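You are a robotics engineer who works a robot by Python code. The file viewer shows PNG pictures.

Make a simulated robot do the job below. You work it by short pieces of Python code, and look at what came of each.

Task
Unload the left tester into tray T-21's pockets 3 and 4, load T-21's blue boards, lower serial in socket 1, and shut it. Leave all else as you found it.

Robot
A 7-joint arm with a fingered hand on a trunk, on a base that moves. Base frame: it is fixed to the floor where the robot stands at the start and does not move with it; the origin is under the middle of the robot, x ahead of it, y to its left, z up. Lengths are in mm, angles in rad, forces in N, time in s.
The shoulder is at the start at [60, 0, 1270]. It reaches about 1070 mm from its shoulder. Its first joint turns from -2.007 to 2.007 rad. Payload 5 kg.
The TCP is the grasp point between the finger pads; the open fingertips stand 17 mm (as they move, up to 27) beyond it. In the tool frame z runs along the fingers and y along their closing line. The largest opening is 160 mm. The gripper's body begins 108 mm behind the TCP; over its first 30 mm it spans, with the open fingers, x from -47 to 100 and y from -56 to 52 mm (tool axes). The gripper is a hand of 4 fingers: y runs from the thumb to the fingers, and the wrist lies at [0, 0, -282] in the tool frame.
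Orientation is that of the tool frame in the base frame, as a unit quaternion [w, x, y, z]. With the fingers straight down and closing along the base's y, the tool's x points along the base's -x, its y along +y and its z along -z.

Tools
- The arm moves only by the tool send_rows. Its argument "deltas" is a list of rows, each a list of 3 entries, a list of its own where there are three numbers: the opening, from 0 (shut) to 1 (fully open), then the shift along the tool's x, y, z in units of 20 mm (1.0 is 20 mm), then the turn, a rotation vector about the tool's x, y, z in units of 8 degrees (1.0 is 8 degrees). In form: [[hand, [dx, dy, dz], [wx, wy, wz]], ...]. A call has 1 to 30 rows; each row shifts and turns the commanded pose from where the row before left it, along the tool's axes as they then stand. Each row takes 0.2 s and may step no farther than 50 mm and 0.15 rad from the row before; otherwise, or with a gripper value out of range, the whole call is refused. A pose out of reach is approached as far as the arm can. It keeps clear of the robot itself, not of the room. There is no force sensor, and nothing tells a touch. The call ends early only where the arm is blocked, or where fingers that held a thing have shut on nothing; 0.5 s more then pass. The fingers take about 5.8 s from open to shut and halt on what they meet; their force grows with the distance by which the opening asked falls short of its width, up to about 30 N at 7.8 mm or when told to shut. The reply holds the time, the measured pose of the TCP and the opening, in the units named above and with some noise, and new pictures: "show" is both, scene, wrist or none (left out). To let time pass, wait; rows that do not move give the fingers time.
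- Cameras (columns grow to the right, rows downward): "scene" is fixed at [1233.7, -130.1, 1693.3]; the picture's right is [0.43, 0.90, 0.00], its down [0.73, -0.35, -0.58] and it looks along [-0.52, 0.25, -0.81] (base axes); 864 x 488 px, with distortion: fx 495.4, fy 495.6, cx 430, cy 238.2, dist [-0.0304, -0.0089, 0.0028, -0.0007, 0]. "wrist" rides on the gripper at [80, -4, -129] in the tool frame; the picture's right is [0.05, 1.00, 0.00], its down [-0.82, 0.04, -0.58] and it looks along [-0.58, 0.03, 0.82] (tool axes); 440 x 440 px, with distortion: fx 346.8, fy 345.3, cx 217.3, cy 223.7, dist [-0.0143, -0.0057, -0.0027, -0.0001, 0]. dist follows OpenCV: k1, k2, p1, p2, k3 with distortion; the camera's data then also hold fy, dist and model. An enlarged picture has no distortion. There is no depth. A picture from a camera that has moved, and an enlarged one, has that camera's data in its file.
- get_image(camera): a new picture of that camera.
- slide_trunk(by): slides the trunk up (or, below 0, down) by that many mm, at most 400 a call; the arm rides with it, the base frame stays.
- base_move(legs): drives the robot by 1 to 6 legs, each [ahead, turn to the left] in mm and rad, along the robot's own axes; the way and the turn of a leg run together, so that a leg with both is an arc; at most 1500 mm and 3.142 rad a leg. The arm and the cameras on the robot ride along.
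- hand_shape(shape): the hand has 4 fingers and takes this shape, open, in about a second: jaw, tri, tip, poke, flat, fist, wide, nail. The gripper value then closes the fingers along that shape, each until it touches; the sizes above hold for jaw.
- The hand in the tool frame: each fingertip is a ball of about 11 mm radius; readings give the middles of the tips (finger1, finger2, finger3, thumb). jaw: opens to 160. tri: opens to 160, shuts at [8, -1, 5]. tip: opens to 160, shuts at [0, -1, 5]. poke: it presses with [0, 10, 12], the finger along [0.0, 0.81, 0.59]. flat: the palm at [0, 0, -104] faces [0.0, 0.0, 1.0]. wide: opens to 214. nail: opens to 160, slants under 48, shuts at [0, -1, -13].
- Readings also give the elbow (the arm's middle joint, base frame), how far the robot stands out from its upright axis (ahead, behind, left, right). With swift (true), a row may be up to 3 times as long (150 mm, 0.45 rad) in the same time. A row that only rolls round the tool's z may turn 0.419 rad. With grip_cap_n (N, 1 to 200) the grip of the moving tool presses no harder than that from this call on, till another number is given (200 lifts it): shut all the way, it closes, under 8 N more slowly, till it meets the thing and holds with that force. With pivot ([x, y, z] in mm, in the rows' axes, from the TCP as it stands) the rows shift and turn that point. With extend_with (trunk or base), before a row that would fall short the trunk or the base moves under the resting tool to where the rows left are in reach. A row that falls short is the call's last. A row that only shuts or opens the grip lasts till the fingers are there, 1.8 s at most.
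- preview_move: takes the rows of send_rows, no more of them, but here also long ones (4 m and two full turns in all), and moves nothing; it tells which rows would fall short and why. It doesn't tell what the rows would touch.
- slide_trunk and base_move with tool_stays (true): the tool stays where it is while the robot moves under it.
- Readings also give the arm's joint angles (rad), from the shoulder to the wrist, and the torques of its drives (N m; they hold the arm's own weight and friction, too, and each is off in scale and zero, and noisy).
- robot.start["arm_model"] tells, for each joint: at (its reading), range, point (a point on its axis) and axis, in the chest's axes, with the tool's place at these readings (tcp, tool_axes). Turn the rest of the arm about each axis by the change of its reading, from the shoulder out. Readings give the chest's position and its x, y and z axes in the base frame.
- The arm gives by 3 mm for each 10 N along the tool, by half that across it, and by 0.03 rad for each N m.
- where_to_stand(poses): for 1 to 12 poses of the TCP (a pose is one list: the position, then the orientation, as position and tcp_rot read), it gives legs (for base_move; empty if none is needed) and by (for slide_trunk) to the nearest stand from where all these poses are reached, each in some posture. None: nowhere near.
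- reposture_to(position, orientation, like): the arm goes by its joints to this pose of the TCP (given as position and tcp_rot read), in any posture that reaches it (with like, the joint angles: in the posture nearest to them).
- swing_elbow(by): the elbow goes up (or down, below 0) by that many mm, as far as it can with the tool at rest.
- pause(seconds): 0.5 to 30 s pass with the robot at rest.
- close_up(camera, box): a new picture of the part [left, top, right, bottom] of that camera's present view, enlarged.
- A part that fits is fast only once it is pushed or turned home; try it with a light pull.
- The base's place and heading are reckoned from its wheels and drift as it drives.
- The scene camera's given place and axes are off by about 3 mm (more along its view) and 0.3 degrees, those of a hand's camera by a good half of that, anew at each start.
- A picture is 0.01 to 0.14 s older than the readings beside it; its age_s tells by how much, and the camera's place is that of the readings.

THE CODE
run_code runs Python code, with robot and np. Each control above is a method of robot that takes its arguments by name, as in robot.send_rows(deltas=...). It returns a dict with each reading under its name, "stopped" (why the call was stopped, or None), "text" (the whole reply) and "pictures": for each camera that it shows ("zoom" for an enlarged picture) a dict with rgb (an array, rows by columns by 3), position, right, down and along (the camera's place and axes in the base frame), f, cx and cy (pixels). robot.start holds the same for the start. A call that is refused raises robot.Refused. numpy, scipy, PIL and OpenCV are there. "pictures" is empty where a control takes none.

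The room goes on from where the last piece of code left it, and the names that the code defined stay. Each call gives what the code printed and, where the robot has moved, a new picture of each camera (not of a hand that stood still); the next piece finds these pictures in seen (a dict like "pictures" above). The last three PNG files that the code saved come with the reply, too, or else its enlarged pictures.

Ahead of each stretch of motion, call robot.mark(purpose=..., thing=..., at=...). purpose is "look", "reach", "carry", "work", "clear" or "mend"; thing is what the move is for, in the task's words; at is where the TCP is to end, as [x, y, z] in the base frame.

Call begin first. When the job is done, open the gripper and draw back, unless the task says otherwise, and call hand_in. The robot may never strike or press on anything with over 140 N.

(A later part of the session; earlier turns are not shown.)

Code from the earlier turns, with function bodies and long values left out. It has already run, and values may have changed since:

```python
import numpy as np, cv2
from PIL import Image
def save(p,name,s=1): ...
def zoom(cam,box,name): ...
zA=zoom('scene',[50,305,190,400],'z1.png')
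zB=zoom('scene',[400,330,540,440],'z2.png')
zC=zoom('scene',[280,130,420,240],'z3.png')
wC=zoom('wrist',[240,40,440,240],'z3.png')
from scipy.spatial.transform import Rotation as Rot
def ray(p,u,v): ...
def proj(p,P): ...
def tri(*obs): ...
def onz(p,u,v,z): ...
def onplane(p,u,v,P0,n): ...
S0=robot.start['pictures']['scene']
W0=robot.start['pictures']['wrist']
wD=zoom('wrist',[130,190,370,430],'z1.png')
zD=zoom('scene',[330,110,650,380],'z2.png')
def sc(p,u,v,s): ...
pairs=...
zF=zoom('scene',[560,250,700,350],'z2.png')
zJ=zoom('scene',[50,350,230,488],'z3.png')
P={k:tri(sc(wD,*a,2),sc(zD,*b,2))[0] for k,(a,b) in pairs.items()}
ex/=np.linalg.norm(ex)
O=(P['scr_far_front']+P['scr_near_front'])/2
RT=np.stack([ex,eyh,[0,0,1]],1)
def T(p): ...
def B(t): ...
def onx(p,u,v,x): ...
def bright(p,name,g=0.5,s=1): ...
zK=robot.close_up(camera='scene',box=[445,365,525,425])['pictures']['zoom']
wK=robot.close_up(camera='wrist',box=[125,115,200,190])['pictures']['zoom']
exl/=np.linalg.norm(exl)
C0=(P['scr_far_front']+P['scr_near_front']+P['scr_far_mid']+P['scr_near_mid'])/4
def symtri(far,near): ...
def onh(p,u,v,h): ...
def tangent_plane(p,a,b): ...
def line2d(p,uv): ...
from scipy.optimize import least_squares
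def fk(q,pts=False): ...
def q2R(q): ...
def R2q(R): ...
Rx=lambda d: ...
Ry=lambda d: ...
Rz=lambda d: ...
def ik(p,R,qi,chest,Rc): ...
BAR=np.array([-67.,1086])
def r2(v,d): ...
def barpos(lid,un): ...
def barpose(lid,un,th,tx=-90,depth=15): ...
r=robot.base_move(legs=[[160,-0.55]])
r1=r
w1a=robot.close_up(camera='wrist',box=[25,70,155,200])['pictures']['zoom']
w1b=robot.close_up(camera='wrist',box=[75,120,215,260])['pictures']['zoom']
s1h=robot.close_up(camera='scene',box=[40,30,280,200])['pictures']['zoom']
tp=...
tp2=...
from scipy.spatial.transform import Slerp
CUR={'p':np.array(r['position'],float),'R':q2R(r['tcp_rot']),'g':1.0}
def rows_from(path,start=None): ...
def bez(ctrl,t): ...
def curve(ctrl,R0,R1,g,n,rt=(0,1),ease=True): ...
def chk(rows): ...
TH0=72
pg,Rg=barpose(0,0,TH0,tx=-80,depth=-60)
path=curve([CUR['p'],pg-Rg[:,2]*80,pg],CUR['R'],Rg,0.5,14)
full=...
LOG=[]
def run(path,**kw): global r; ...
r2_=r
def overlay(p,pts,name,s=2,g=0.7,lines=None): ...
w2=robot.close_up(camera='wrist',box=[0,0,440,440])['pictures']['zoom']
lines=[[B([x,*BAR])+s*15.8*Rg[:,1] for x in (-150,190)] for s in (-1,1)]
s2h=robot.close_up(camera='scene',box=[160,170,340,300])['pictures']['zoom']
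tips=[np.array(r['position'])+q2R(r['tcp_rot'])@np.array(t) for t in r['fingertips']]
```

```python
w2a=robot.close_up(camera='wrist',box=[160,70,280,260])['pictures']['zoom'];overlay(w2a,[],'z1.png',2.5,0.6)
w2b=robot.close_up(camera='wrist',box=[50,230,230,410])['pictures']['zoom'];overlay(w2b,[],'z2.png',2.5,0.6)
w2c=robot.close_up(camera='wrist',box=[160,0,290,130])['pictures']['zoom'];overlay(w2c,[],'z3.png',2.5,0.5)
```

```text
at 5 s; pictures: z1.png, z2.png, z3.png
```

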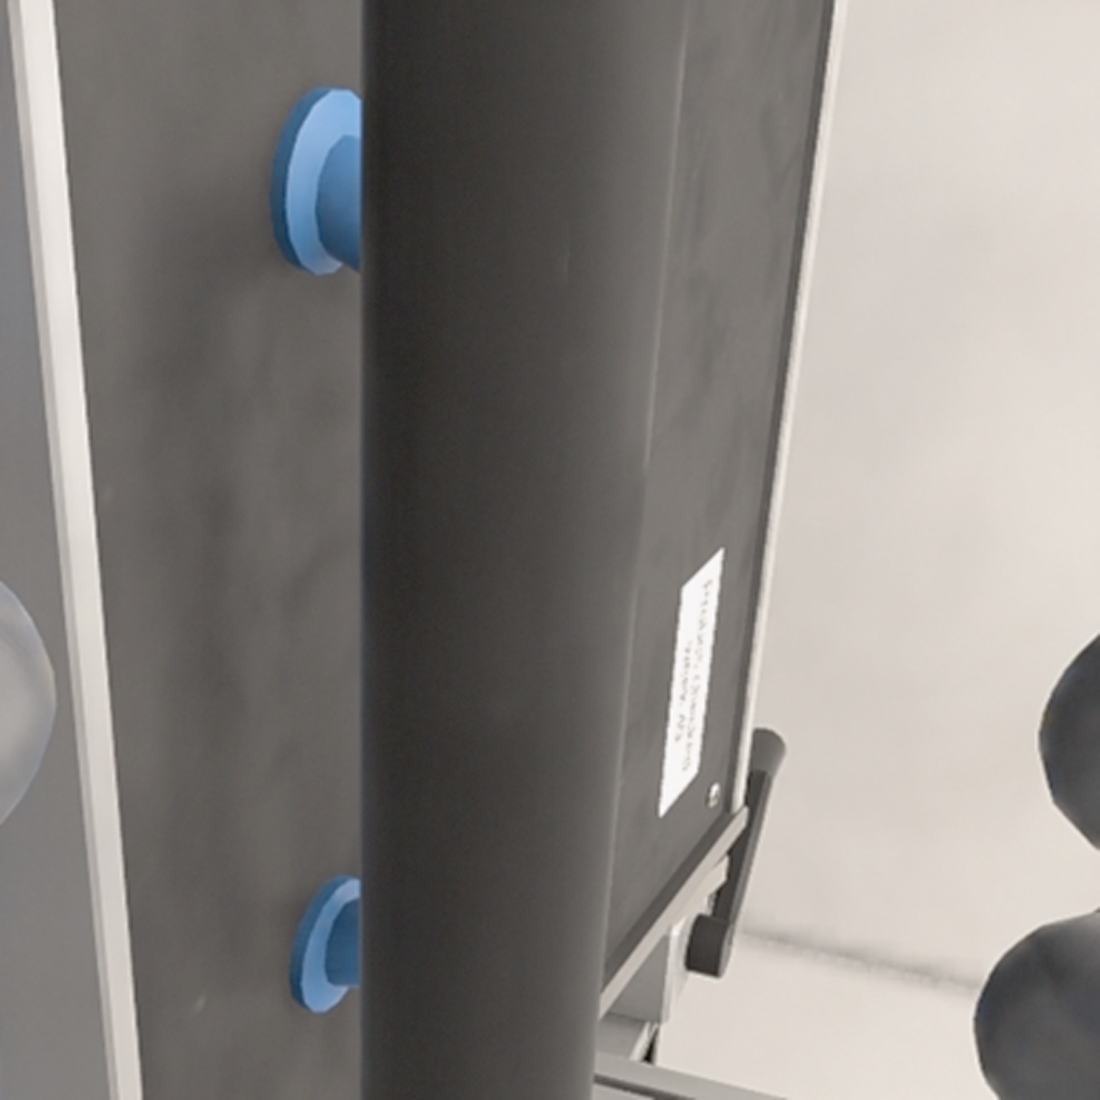

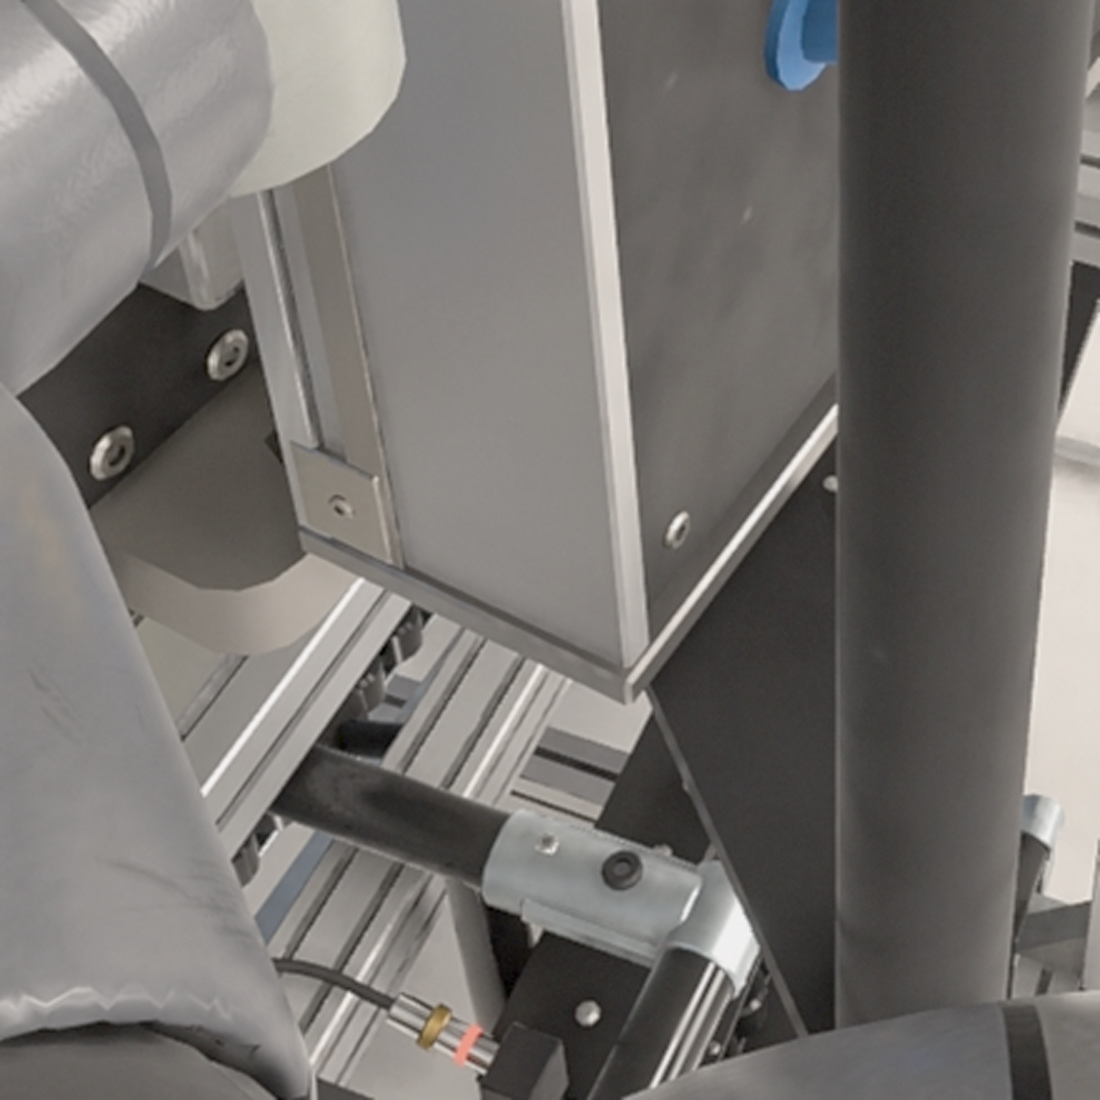

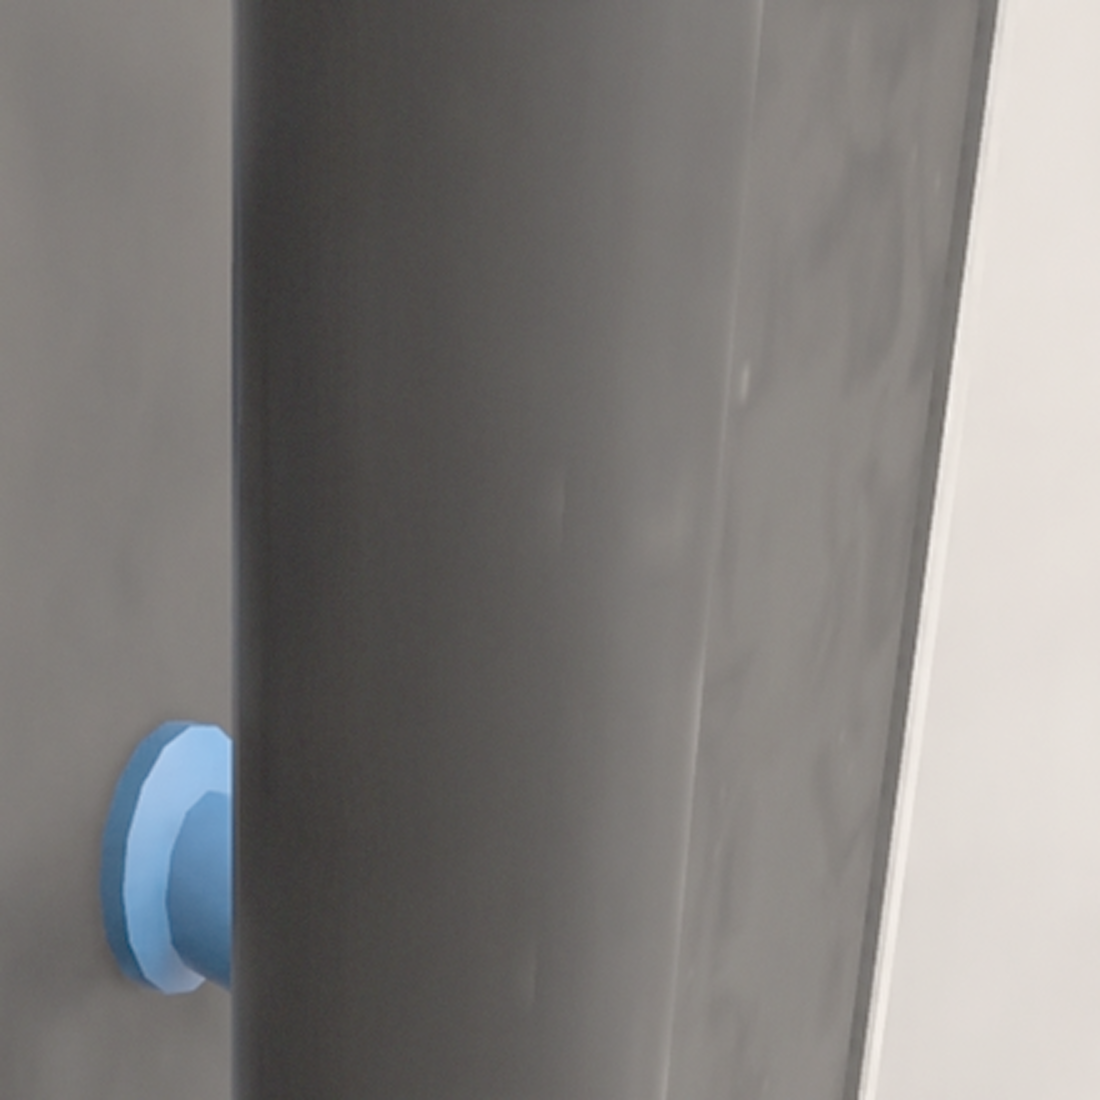

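```python
OBS=[]  # name, group, origin, dir, sigma(mm)
GRP={}  # group -> (position, R cam)
def camR(p):
    M=np.stack([p['right'],p['down'],p['along']],1);U,_,Vt=np.linalg.svd(M);return U@Vt
def add(name,grp,p,u,v,s=1,sig=0.4):
    p,u,v=sc(p,u,v,s);o,d=ray(p,u,v);p['grp']=grp
    if grp not in GRP: GRP[grp]=(np.array(p['position'],float),camR(p))
    OBS.append((name,grp,camR(p).T@d,sig))
KNOWN={}
for k,(a,b) in pairs.items():
    sg=0.8 if k.startswith('hb') else 0.4
    add(k,'w0',wD,*a,2,sg);add(k,'s',zD,*b,2,sg)
add('tscr','w0',W0,263,97,3);add('tscr','s',zD,189,488,2)
add('bcor','w0',W0,316,311,3,.7);add('bcor','s',zD,260,461,2,.7)
for k,(a,b) in tp.items():
    if k[0]=='b' and k[1] in '12': add(k,'w1',w1a,*a,2.5,.25);add(k,'s',zA,*b,1,.25)
for k,(a,b) in tp2.items():
    if k[:3] in('scr','dis','lab'): add(k,'w1',w1b,*a,2.5);add(k,'s',zJ,*b,1)
for k,uv in {'w1':(683,588),'w2':(724,548),'w3':(697,778),'w4':(659,818),'scr_far_back':(715,795)}.items(): add(k,'w2',w2a,*uv,2.5)
add('hb1','w2',w2a,329,181,2.5,.8);add('hb2','w2',w2a,336,944,2.5,.8)
add('scr_far_front','w2',w2b,680,530,2.5)
add('deckscr','w2',w2b,116,452,2.5);add('deckscr','s',zK,389,530,1.5)
def tipw(rr,i): return np.array(rr['position'])+q2R(rr['tcp_rot'])@np.array(rr['fingertips'][i])
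for nm,rr,i,p,uv in (('t2',r2_,3,s2h,(947,486)),('f2',r2_,2,s2h,(1040,306)),('t1',r1,3,s1h,(398,546)),('f1',r1,2,s1h,(890,665))):
    KNOWN[nm]=tipw(rr,i);add(nm,'s',p,*uv,1.5,1.5)
LEVEL=[['b1_a','b1_b','b1_c','b1_d','b2_a','b2_b','b2_c','b2_d'],['scr_near_mid','scr_far_mid'],['scr_near_front','scr_far_front'],['scr3a','scr3b','scr4a','scr4b']]
CAL={}
def BA(verbose=True):
    gs=[g for g in GRP if g!='s'];names=sorted({o[0] for o in OBS}-set(KNOWN))
    def cams(x):
        out={}
        D=Rot.from_rotvec([0,0,x[2]*0.02]).as_matrix();Dt=np.array([x[0]*8,x[1]*8,0])
        p,R=GRP['s'];out['s']=(D@(p+R@(x[3:6]*[3,3,5]))+Dt,D@R@Rot.from_rotvec(x[6:9]*0.005).as_matrix())
        Rm=Rot.from_rotvec(x[12:15]*0.003).as_matrix()
        for i,g in enumerate(gs):
            p,R=GRP[g];e=x[15+6*i:21+6*i]
            p2=p+R@(x[9:12]*[1.7,1.7,2.5])+e[:3]*0.4;R2=R@Rm@Rot.from_rotvec(e[3:]*0.001).as_matrix()
            out[g]=(D@p2+Dt,D@R2) if g=='w0' else (p2,R2)
        return out
    idx={n:[o for o in OBS if o[0]==n] for n in names+list(KNOWN)}
    def res(x,ret=False):
        C=cams(x);out=[x];X={};rep={}
        for n,ob in idx.items():
            Ms=[]
            for _,g,d,s in ob:
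                dw=C[g][1]@d;Ms.append(((np.eye(3)-np.outer(dw,dw))/s,C[g][0]))
            if n in KNOWN: X[n]=KNOWN[n]
            elif len({o[1] for o in ob})<2: continue
            else: X[n]=np.linalg.solve(sum(M@M for M,o in Ms),sum(M@M@o for M,o in Ms))
            e=[M@(X[n]-o) for M,o in Ms];out+=e;rep[n]=[round(float(np.linalg.norm(a)*o[3]),1) for a,o in zip(e,ob)]
        for L in LEVEL:
            z=np.array([X[n][2] for n in L]);out.append((z-z.mean())/0.5)
        return (C,X,rep) if ret else np.concatenate(out)
    x0=np.zeros(15+6*len(gs))
    if 'x' in CAL: x0[:len(CAL['x'])]=CAL['x'][:len(x0)]
    s=least_squares(res,x0,loss='soft_l1',f_scale=2)
    C,X,rep=res(s.x,True);CAL.update(C=C,X=X,x=s.x,rep=rep)
    if verbose: print('cost',round(s.cost,1),'drift',s.x[:3],'scene',s.x[3:9],'mount',s.x[9:15],'shots',np.abs(s.x[15:]).max());print({k:v for k,v in rep.items() if max(v)>0.7})
def fix(p,g=None):
    g=g or p.get('grp');q=dict(p)
    if g is None and np.linalg.norm(p['position']-S0['position'])<1: g='s'
    if g in CAL['C']: o,R=CAL['C'][g]
    else:
        x=CAL['x'];R=camR(p);o=p['position']+R@(x[9:12]*[1.7,1.7,2.5]);R=R@Rot.from_rotvec(x[12:15]*0.003).as_matrix()
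    q.update(position=o,right=R[:,0],down=R[:,1],along=R[:,2]);return q
BA()
X=CAL['X']
for k in X: print(k,T(X[k]), (X[k]-P[k]) if k in P else '')
```

```text
cost 26.9 drift [ 0.61 -0.06 -0.5 ] scene [ 0.68 -0.13  0.3  -0.38 -0.31 -1.12] mount [-0.48  1.18 -2.14 -0.66  0.09 -0.6 ] shots 1.1906653741001842
{'hb2': [1.1, 0.8, 0.6], 'w3': [0.8, 0.6, 1.0], 't2': [1.2], 't1': [1.3], 'f1': [1.5]}
b1_a [-271.51 -402.17  825.68] 
b1_b [-208.25 -402.81  824.92] 
b1_c [-208.88 -489.32  824.46] 
b1_d [-272.17 -488.76  824.75] 
b2_a [-272.26 -503.78  825.12] 
b2_b [-208.97 -504.28  825.1 ] 
b2_c [-209.61 -590.82  824.82] 
b2_d [-272.97 -590.55  824.72] 
bcor [-240.98  -66.39  863.76] 
deckscr [202.39 -16.89 872.74] 
discscr [  14.48 -501.32  807.06] 
hb1 [ -68.1    40.94 1015.41] [ 8.54 -8.81  1.91]
hb2 [  82.26   41.27 1016.  ] [  8.63 -10.02   3.2 ]
lab3 [-129.53 -369.03  804.77] 
lab3b [-105.77 -369.88  804.79] 
scr3a [-130.76 -466.26  811.79] 
scr3b [-122.36 -428.76  811.9 ] 
scr4a [-131.32 -568.25  811.79] 
scr4b [-123.   -530.5   811.63] 
scr_far_back [ 178.44  273.79 1046.14] [  8.95 -10.97   4.84]
scr_far_front [ 175.81  -11.65 1008.27] [  7.77 -10.65   4.67]
scr_far_mid [ 177.13  128.68 1027.23] [  8.53 -10.73   4.73]
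scr_near_front [-162.48   -9.05 1008.58] [ 7.77 -8.45  0.58]
scr_near_mid [-161.67  131.47 1027.21] [ 8.5  -7.51  0.51]
tscr [-318.69  -98.89  766.01] 
w1 [  86.18  228.24 1038.81] [ 9.   -9.76  3.81]
w2 [  86.4   257.81 1043.04] [ 9.15 -9.86  3.94]
w3 [ 161.97  257.23 1043.09] [  9.62 -10.95   4.69]
w4 [ 161.32  227.8  1038.96] [  8.63 -10.57   4.36]
y1 [ -51.95  101.25 1022.25] [ 8.9  -8.68  2.15]
y2 [ -51.91  150.28 1028.81] [ 9.1  -8.55  2.21]
y3 [  68.83  149.44 1028.47] [ 9.   -9.71  3.57]
y4 [  68.4    99.95 1022.66] [ 8.85 -9.83  3.56]
t2 [ -80.92 -136.92 1053.85] 
f2 [ -51.09 -103.26 1149.19] 
t1 [-278.74 -327.06 1204.1 ] 
f1 [-142.04 -203.51 1201.7 ]
at 5 s; pictures: none, as the robot has not moved
```

```python
def setframe():
    global O,RT,ex,exl,C0
    X=CAL['X']
    ex=(X['scr_far_front']-X['scr_near_front'])+(X['scr_far_mid']-X['scr_near_mid']);ex[2]=0;ex/=np.linalg.norm(ex);exl=ex
    RT=np.stack([ex,np.cross([0,0,1],ex),[0,0,1]],1)
    O=(X['scr_far_front']+X['scr_near_front'])/2;O[2]=0
    C0=(X['scr_far_front']+X['scr_near_front']+X['scr_far_mid']+X['scr_near_mid'])/4
    d=T(X['scr_far_back'])-T(X['scr_far_front'])
    print('O',O,'yaw',np.degrees(np.arctan2(ex[1],ex[0])),'tilt',np.degrees(np.arctan2(d[2],d[1])))
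setframe()
F=lambda p:fix(p,'w0')
print('big',symtri(sc(fix(zK),646,252,1.5),sc(F(wK),374,625,2.2)))
print('small',symtri(sc(fix(zK),713,145,1.5),sc(F(wK),435,744,2.2)))
print('notch front in',symtri(sc(fix(zK),501,461,1.5),sc(F(wK),277,405,2.2)))
print('notch back in',symtri(sc(fix(zK),622,381,1.5),sc(F(wK),458,406,2.2)))
print('front wall near',onh(*sc(F(wK),277,405,2.2),-206),onh(*sc(F(wK),440,312,2.2),-206))
print('front wall far',onh(*sc(fix(zK),501,461,1.5),206.5),onh(*sc(fix(zK),585,465,1.5),206.5),onh(*sc(fix(zK),610,447,1.5),206.5))
print('roller',[onh(*sc(fix(zK),640,375,1.5),h) for h in (200,202,204)])
print('bracket',symtri((fix(zF),432,194),(F(wC),358,283)),symtri((fix(zF),411,168),(F(wC),354,303)))
for h in (221,222,223): print(h,'boss',(onh(fix(zF),412,245,h)+onh(fix(zF),466,202,h))/2)
for h in (232,234,236): print(h,'hinge cap',onh(fix(zF),462,252,h))
print('bracket', [onh(fix(zF),u,v,222) for u,v in ((432,194),(521,128),(570,117),(525,229),(199,449))])
f2=fix(w2c,'w2')
L=[line2d(fix(zC),(297,400)),line2d(fix(zC),(343,310)),line2d(F(W0),(290/3,1160/3)),line2d(F(W0),(357/3,1110/3)),line2d(f2,(231.5/2.5,880/2.5)),line2d(f2,(685/2.5,880/2.5))]
c0=np.array([-64,1083]);A=[];b=[]
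for a,nn in L:
    s=np.sign((c0-a)@nn);A.append([*(s*nn),-1]);b.append(s*nn@a)
sol=np.linalg.lstsq(np.array(A),np.array(b),rcond=None)[0];print(sol,np.array(A)@sol-b)
Rt=q2R(r['tcp_rot']);pt=np.array(r['position'])
for nm,(u,v),x in (('th_pip',(733,635),-15),('th_dip',(877,558),-14),('f_pip',(809,338),-43),('f_dip',(977,312),-42)):
    print(nm,Rt.T@(onplane(*sc(fix(s2h),u,v,1.5),pt+Rt[:,0]*x,Rt[:,0])-pt))
for nm,(u,v),x in (('th_dip',(186,474),14),('f_dip',(1021,328),42)):
    print(nm,Rt.T@(onplane(*sc(fix(w2,'w2'),u,v,2.5),pt+Rt[:,0]*x,Rt[:,0])-pt))
```

```text
O [848.72   0.4    0.  ] yaw 5.906337472937463 tilt 7.55623845307026
big (np.float64(205.9), array([ -0.03,  18.57, 973.92]), np.float64(0.5))
small (np.float64(204.5), array([ -0.03,  26.88, 995.65]), np.float64(0.5))
notch front in (np.float64(206.4), array([ -0.03,   1.27, 922.6 ]), np.float64(0.5))
notch back in (np.float64(206.6), array([ -0.03,  19.73, 925.38]), np.float64(0.7))
front wall near [  1.46 922.77] [ 14.75 900.34]
front wall far [  1.52 920.65] [ 17.65 891.31] [ 21.59 892.31]
roller [array([ 31.46, 888.8 ]), array([ 29.  , 898.15]), array([ 26.53, 907.51])]
bracket (np.float64(218.6), array([  -0.03,  270.48, 1044.42]), np.float64(0.6)) (np.float64(208.4), array([  -0.03,  271.6 , 1044.07]), np.float64(0.4))
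221 boss [ 284.31 1014.84]
222 boss [ 281.23 1019.33]
223 boss [ 278.15 1023.82]
232 hinge cap [ 284.26 1013.14]
234 hinge cap [ 277.61 1022.86]
236 hinge cap [ 270.97 1032.58]
bracket [array([ 260.61, 1057.56]), array([ 293.01, 1068.22]), array([ 325.73, 1046.48]), array([360.39, 939.76]), array([210.86, 927.  ])]
[ -67.99 1086.25   15.35] [-2.21  2.04  3.32 -0.81  0.48 -2.83]
th_pip [-15.   -69.67 -60.84]
th_dip [-14.   -54.71 -21.76]
f_pip [-43.    71.42 -59.41]
f_dip [-42.    66.32 -18.03]
th_dip [ 14.   -55.43 -24.5 ]
f_dip [ 42.    62.93 -21.5 ]
at 5 s; pictures: none, as the robot has not moved
```

```python
def circ(h,c,rad): return [B([h,c[0]+rad*np.cos(a),c[1]+rad*np.sin(a)]) for a in np.linspace(0,2*np.pi,25)]
zb=robot.close_up(camera='scene',box=[300,200,440,390])['pictures']['zoom']
def barlines(p,c,rad):
    v=T(p['position'])[1:]-c;v/=np.linalg.norm(v);nn=np.array([-v[1],v[0]])
    return [[B([x,*(c+s*rad*nn)]) for x in (a,a+30)] for s in (-1,1) for a in (-190,-110,-30,50,130)]
overlay(fix(zb),[],'z1.png',2,0.55,barlines(fix(zb),np.array([-68,1086.]),15)+[circ(202,[-68,1086],15)])
zh=robot.close_up(camera='scene',box=[600,262,670,320])['pictures']['zoom']
overlay(fix(zh),[B([h,288,1008]) for h in (208.4,218.4,230)],'z2.png',2,0.7,[circ(218.4,[288,1008],11),circ(196,[288,1008],11)])
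```

```text
at 5 s; pictures: z1.png, z2.png
```

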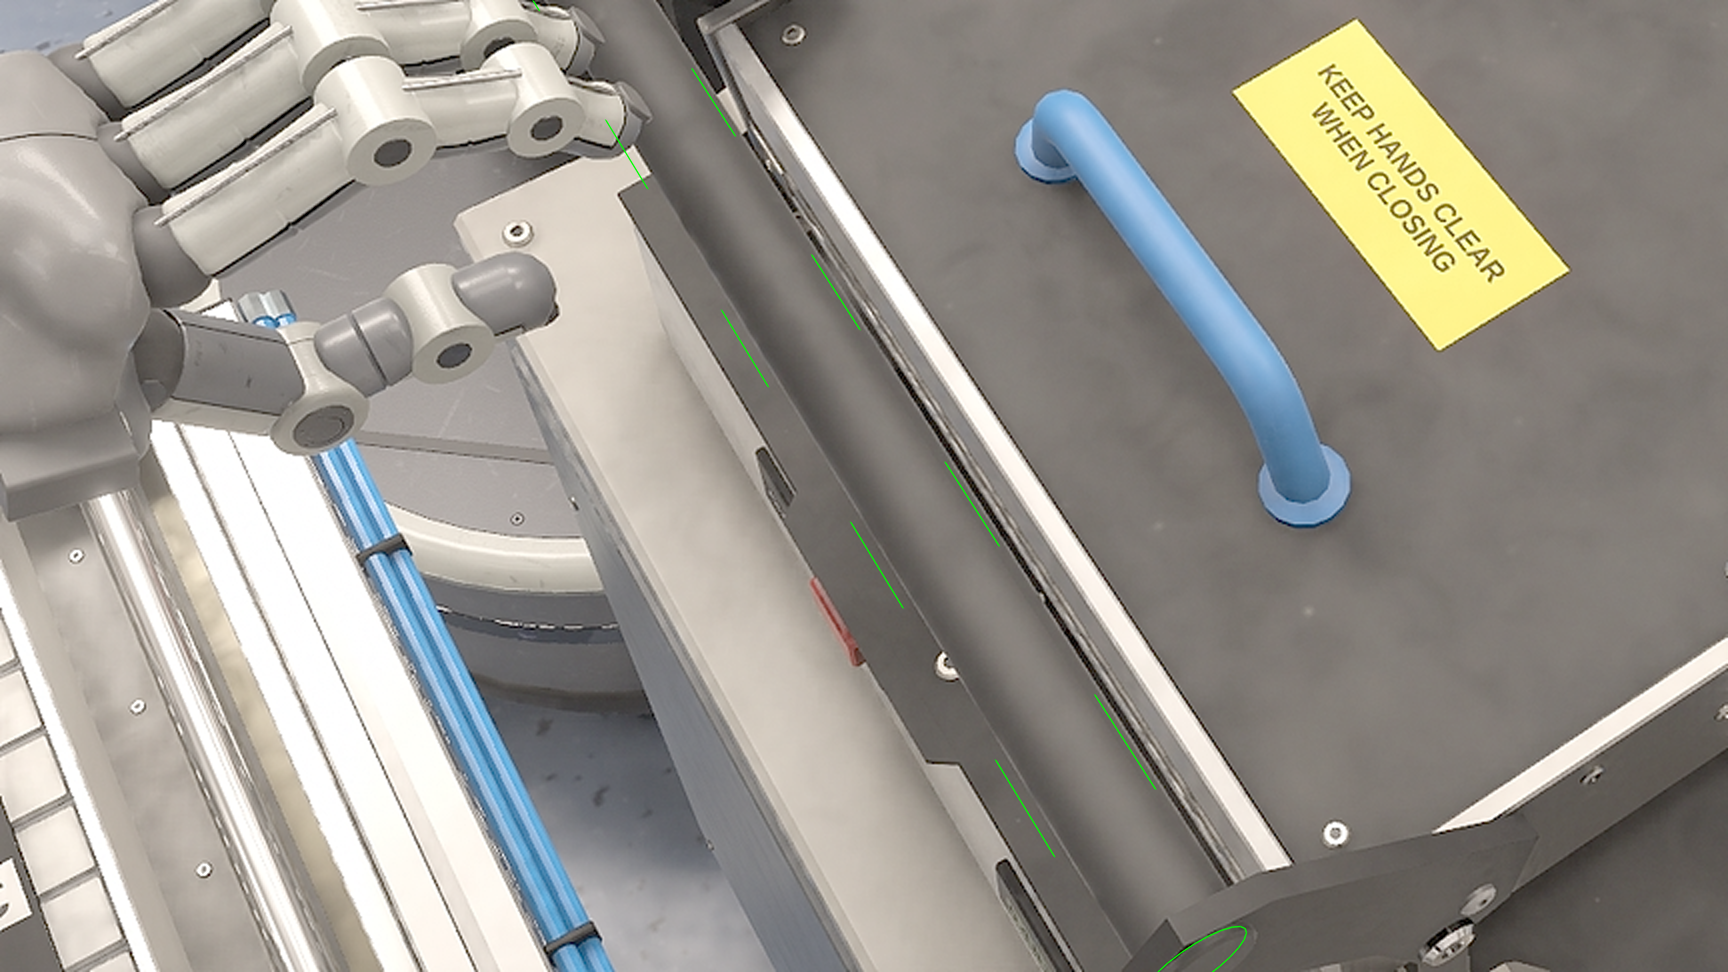

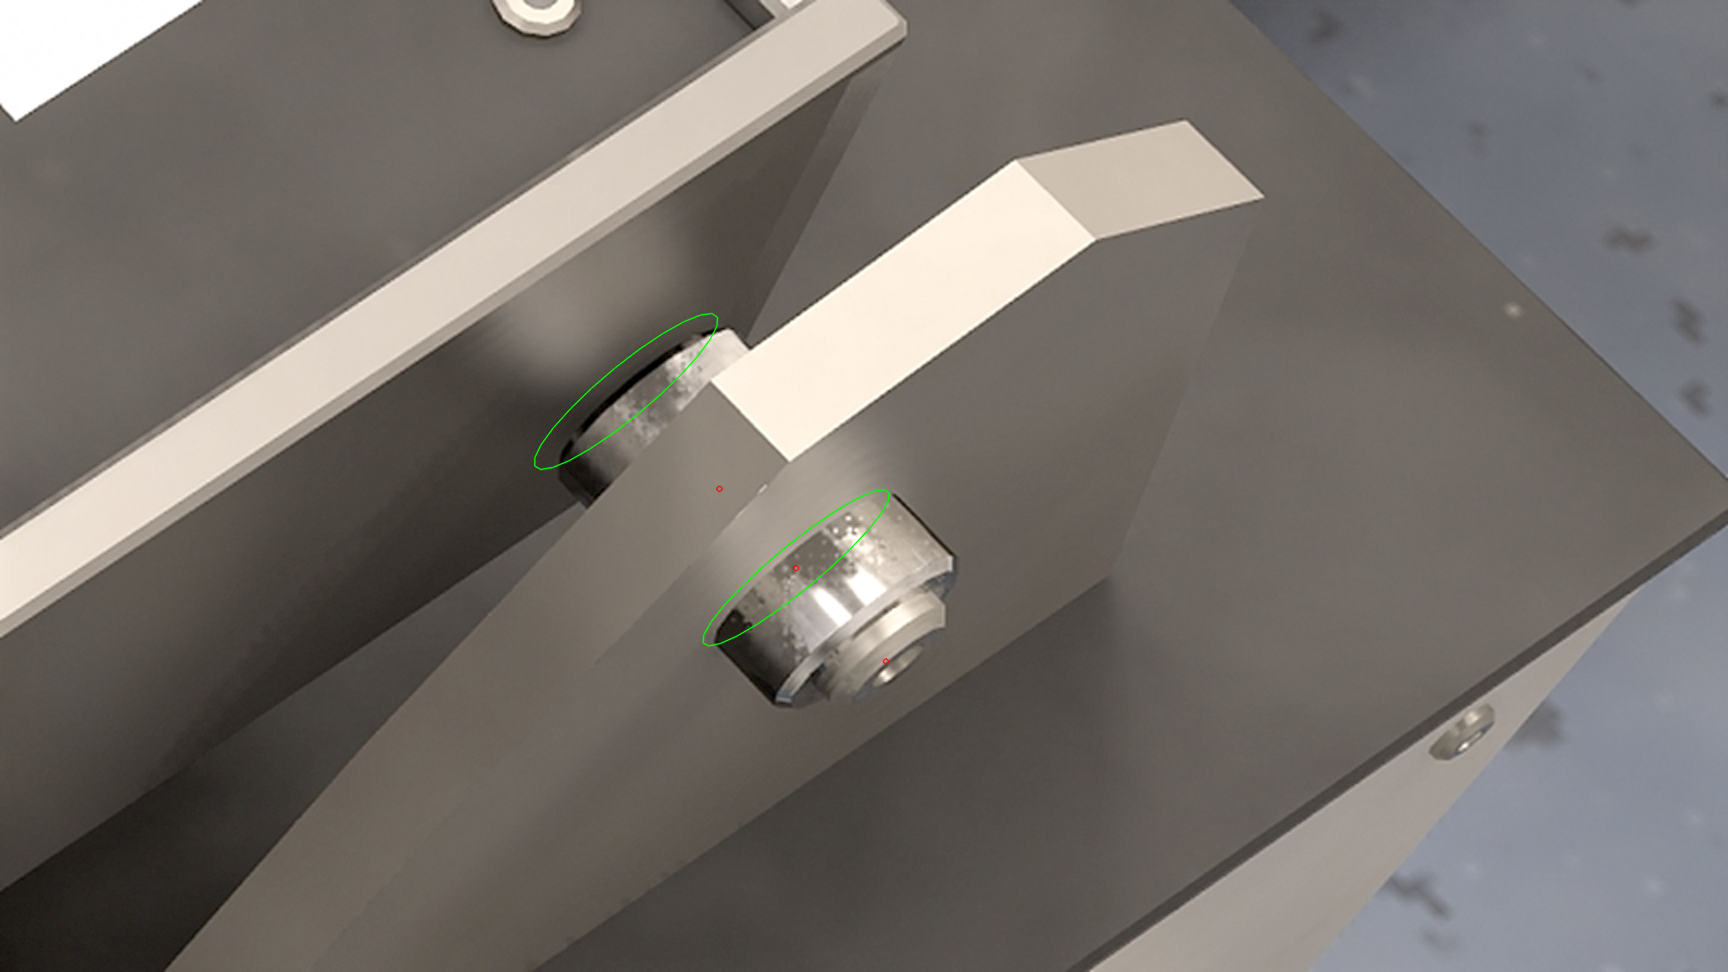

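```python
HG=np.array([290.,1006]);PV=np.array([18.6,974]);BAR=np.array([-65.5,1086])
TXB=-85
pg,Rg=barpose(0,0,TH0,tx=TXB,depth=30)
robot.mark(purpose='reach',thing='left tester lid bar',at=[float(x) for x in pg])
path=curve([CUR['p'],pg],CUR['R'],Rg,lambda t:0.5-0.2*t,5)+[(pg,Rg,0.04)]
run(path)
zs=robot.close_up(camera='scene',box=[210,160,390,290])['pictures']['zoom'];overlay(zs,[],'z1.png',1.5,0.7)
```

```text
stopped None t 8.6 T [ -83.93  -37.57 1077.9 ] err(T) [ 1.07 -0.6   1.17] rot [ 0.25  0.05 -0.34] w 8.6
 tips [[29.7, 12.9, 6.6], [0.3, 13.8, 6.2], [-30.1, 13.3, 6.3], [0.7, -13.7, 3.2]] 
 q [0.253, 1.169, 0.691, 1.407, 0.009, 1.609, -2.707] 
 tau [-0.55, -27.64, 11.38, -6.49, 2.18, 1.76, 0.08] elbow [473.8, -327.3, 1394.3] chest [153.5, -41.8, 1270.6]
at 9 s; pictures: scene, wrist, z1.png
```

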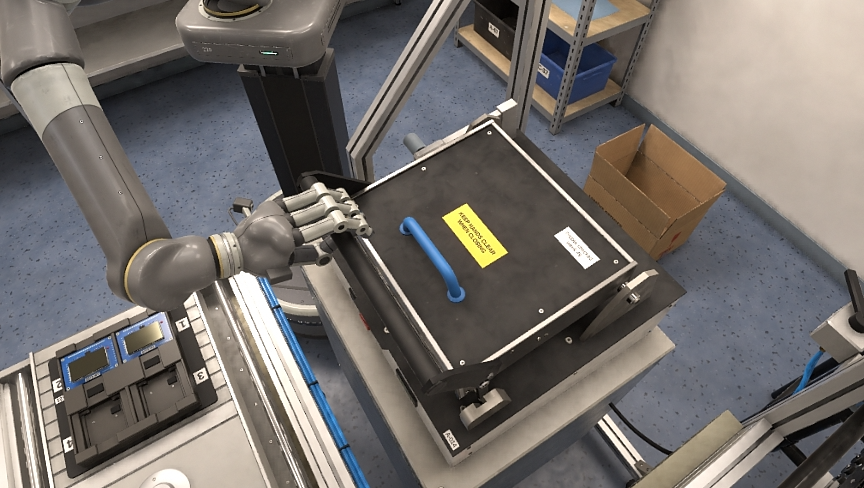

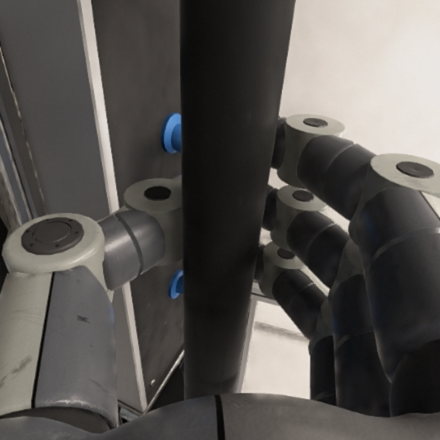

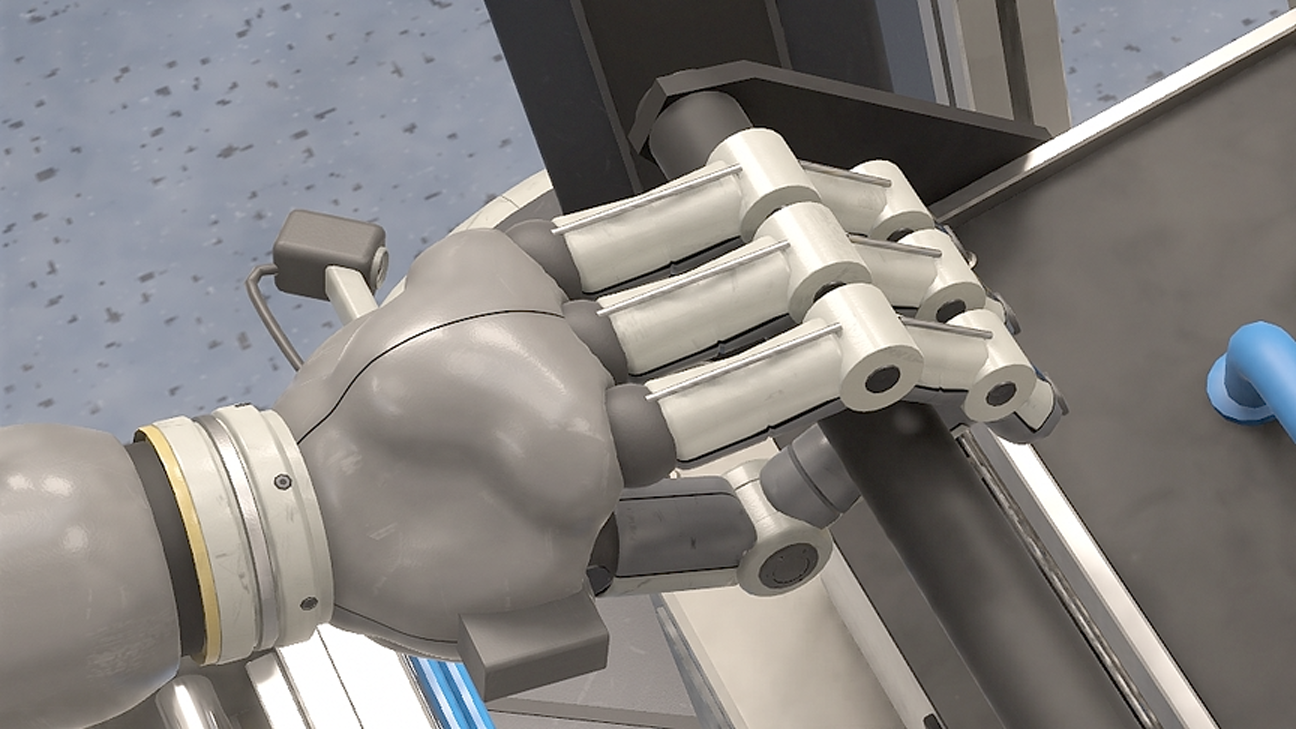

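```python
def lidpath(a0,a1,n,un=lambda a:0,g=0.04,th=lambda a:TH0-0.9*a,depth=30,ease=True):
    out=[]
    for i in range(1,n+1):
        t=i/n
        if ease: t=0.5*t+0.5*(3*t*t-2*t**3)
        a=a0+(a1-a0)*t;out.append((*barpose(a,un(a),th(a),tx=TXB,depth=depth),g))
    return out
robot.mark(purpose='work',thing='left tester lid (open it)',at=[float(x) for x in barpose(70,0,9,tx=TXB,depth=30)[0]])
run(lidpath(0,3.7,4))
zs=robot.close_up(camera='scene',box=[400,330,540,440])['pictures']['zoom'];overlay(zs,[],'z1.png',1,0.7)
```

```text
stopped None t 9.9 T [ -85.75  -29.84 1097.4 ] err(T) [-0.75  1.81 -0.46] rot [ 0.38  0.2  -0.34] w 6.9
 tips [[30.1, 14.4, 6.0], [0.3, 13.8, 6.2], [-30.5, 14.0, 6.1], [0.1, -17.5, 4.4]] 
 q [0.25, 1.093, 0.696, 1.452, 0.023, 1.571, -2.662] 
 tau [0.15, -28.08, 13.19, -7.42, 3.3, 2.55, -0.03] elbow [466.3, -314.4, 1425.0] chest [154.0, -42.5, 1269.9]
at 10 s; pictures: scene, wrist, z1.png
```

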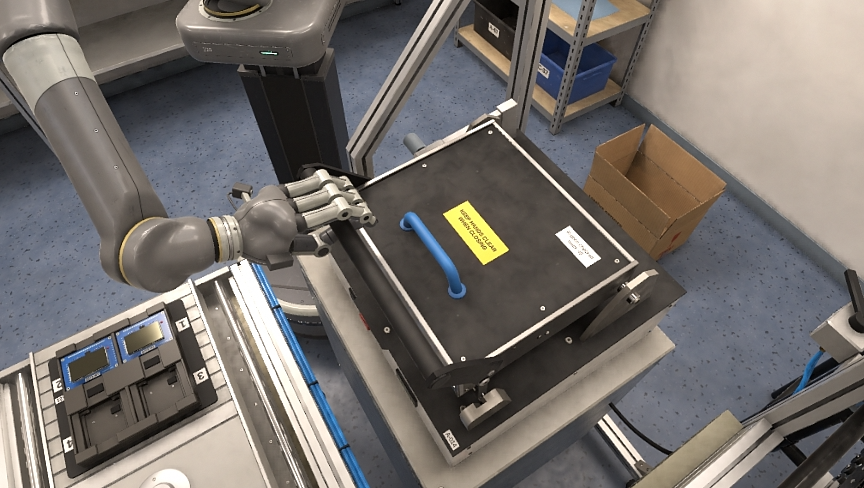

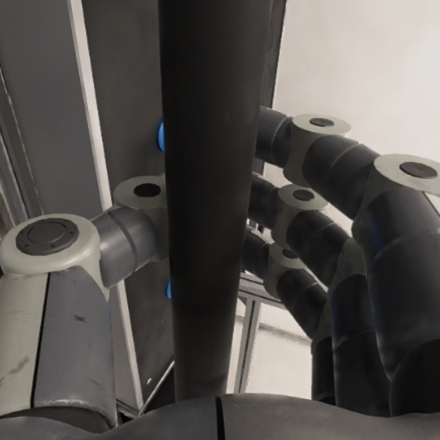

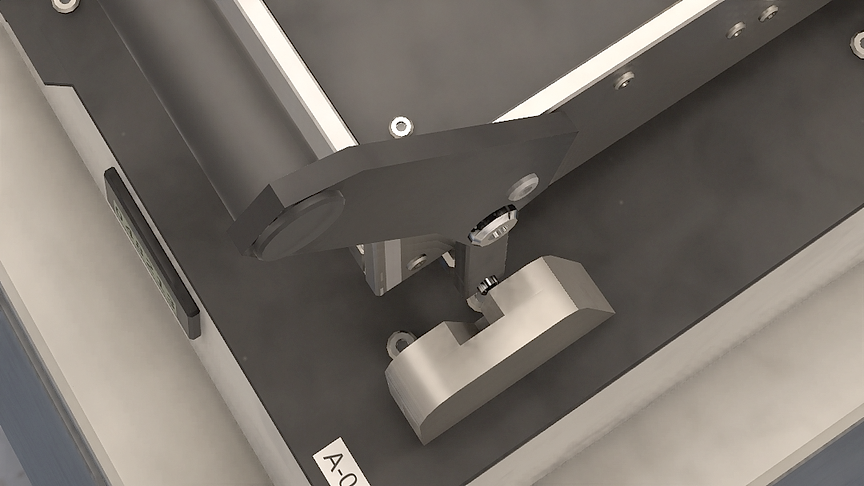

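```python
def ang(p,uv,p0,uv0,h):
    a=onh(fix(p),*uv,h);b=onh(fix(p0),*uv0,h)
    va,vb=a-HG,b-HG
    return a,b,'turn',round(np.degrees(np.arctan2(va[1],-va[0])-np.arctan2(vb[1],-vb[0])),2),'dr',round(np.linalg.norm(va)-np.linalg.norm(vb),1)
print(ang(zs,(401,126),zB,(396,146),169.2));print(ang(zs,(524,188),zB,(519,203),203.5));print(ang(zs,(297,226),zB,(282,257),202))
```

```text
(array([   1.48, 1021.26]), array([   0.6 , 1005.18]), 'turn', np.float64(3.19), 'dr', np.float64(-0.5))
(array([  27.24, 1008.12]), array([ 26.9 , 994.85]), 'turn', np.float64(2.89), 'dr', np.float64(-0.6))
(array([ -60.56, 1100.1 ]), array([ -65.2 , 1081.49]), 'turn', np.float64(3.03), 'dr', np.float64(-0.2))
at 10 s; pictures: none, as the robot has not moved
```

```python
run(lidpath(3.7,56,14))
```

```text
stopped stopped in row 14: the arm was blocked; the commanded pose is now the measured one t 13.1 T [ -85.79  138.86 1303.9 ] err(T) [ -0.79 -29.71 -13.66] rot [ 4.8  -0.02 -0.37] w 5.9
 tips [[30.1, 14.4, 6.0], [-0.4, 13.0, 6.7], [-30.5, 14.0, 6.1], [0.0, -14.9, 4.1]] 
 q [-0.22, 0.426, 0.663, 1.468, -0.227, 1.492, -1.894] 
 tau [-0.63, -19.93, 5.68, -10.51, 1.41, 0.39, -0.08] elbow [386.9, -115.6, 1611.2] chest [152.7, -44.2, 1271.4]
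at 13 s; pictures: scene, wrist
```

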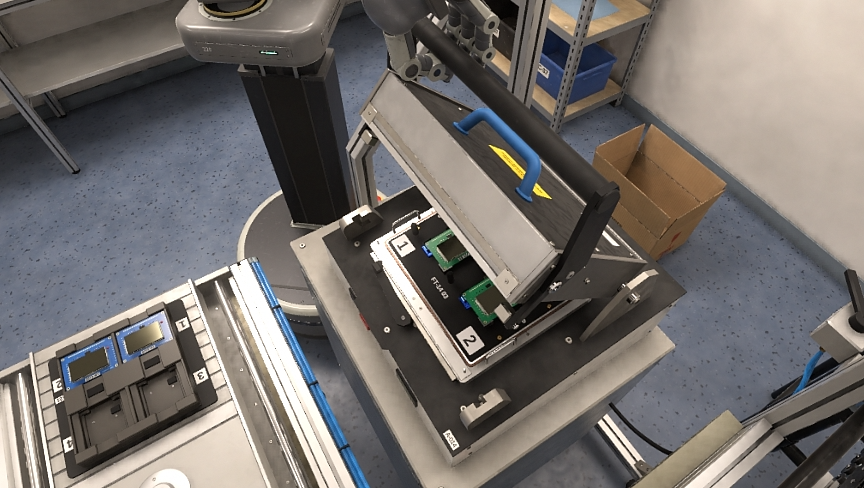

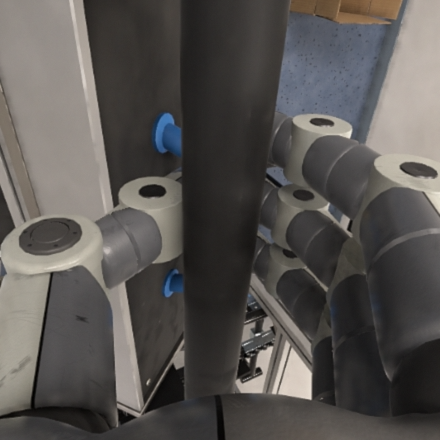

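```python
print(r['text'])
CUR.update(p=np.array(r['position'],float),R=q2R(r['tcp_rot']))
S3=seen['scene'];W3=seen['wrist']
z3a=robot.close_up(camera='scene',box=[330,0,680,230])['pictures']['zoom'];overlay(z3a,[],'z1.png',2,0.7)
z3b=robot.close_up(camera='scene',box=[480,170,680,350])['pictures']['zoom']
overlay(fix(z3b),[B([205.9,*(HG+r2(PV-HG,a))]) for a in (45,50,55)]+[B([204,*(HG+r2(BAR-HG,a))]) for a in (45,50,55)],'z2.png',2,0.7)
z3c=robot.close_up(camera='scene',box=[350,200,560,390])['pictures']['zoom'];overlay(z3c,[],'z3.png',2,0.7)
```

```text
time_s: 13.1
position: [749.1, 129.7, 1303.9]
tcp_rot: [-0.011, -0.047, 0.972, 0.228]
width: 5.9
shape: jaw
fingertips: [[30.1, 14.4, 6.0], [-0.4, 13.0, 6.7], [-30.5, 14.0, 6.1], [0.0, -14.9, 4.1]]
joint angles: [-0.22, 0.426, 0.663, 1.468, -0.227, 1.492, -1.894]
joint torques: [-0.63, -19.93, 5.68, -10.51, 1.41, 0.39, -0.08]
elbow: [386.9, -115.6, 1611.2]
joints allow a turn about the tool's z of: [5.236, -1.571]
trunk travel left (down, up): [-880.0, 110.0]
robot x, y, heading: [154.4, -42.4, -0.569]
stands out: [547.0, 302.0, 524.0, 345.0]
chest position: [152.7, -44.2, 1271.4]
chest axes: [[0.8446, -0.5354, -0.0001], [0.5354, 0.8446, 0.0], [0.0001, 0.0, 1.0]]
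stopped in row 14: the arm was blocked; the commanded pose is now the measured one
at 13 s; pictures: z1.png, z2.png, z3.png
```

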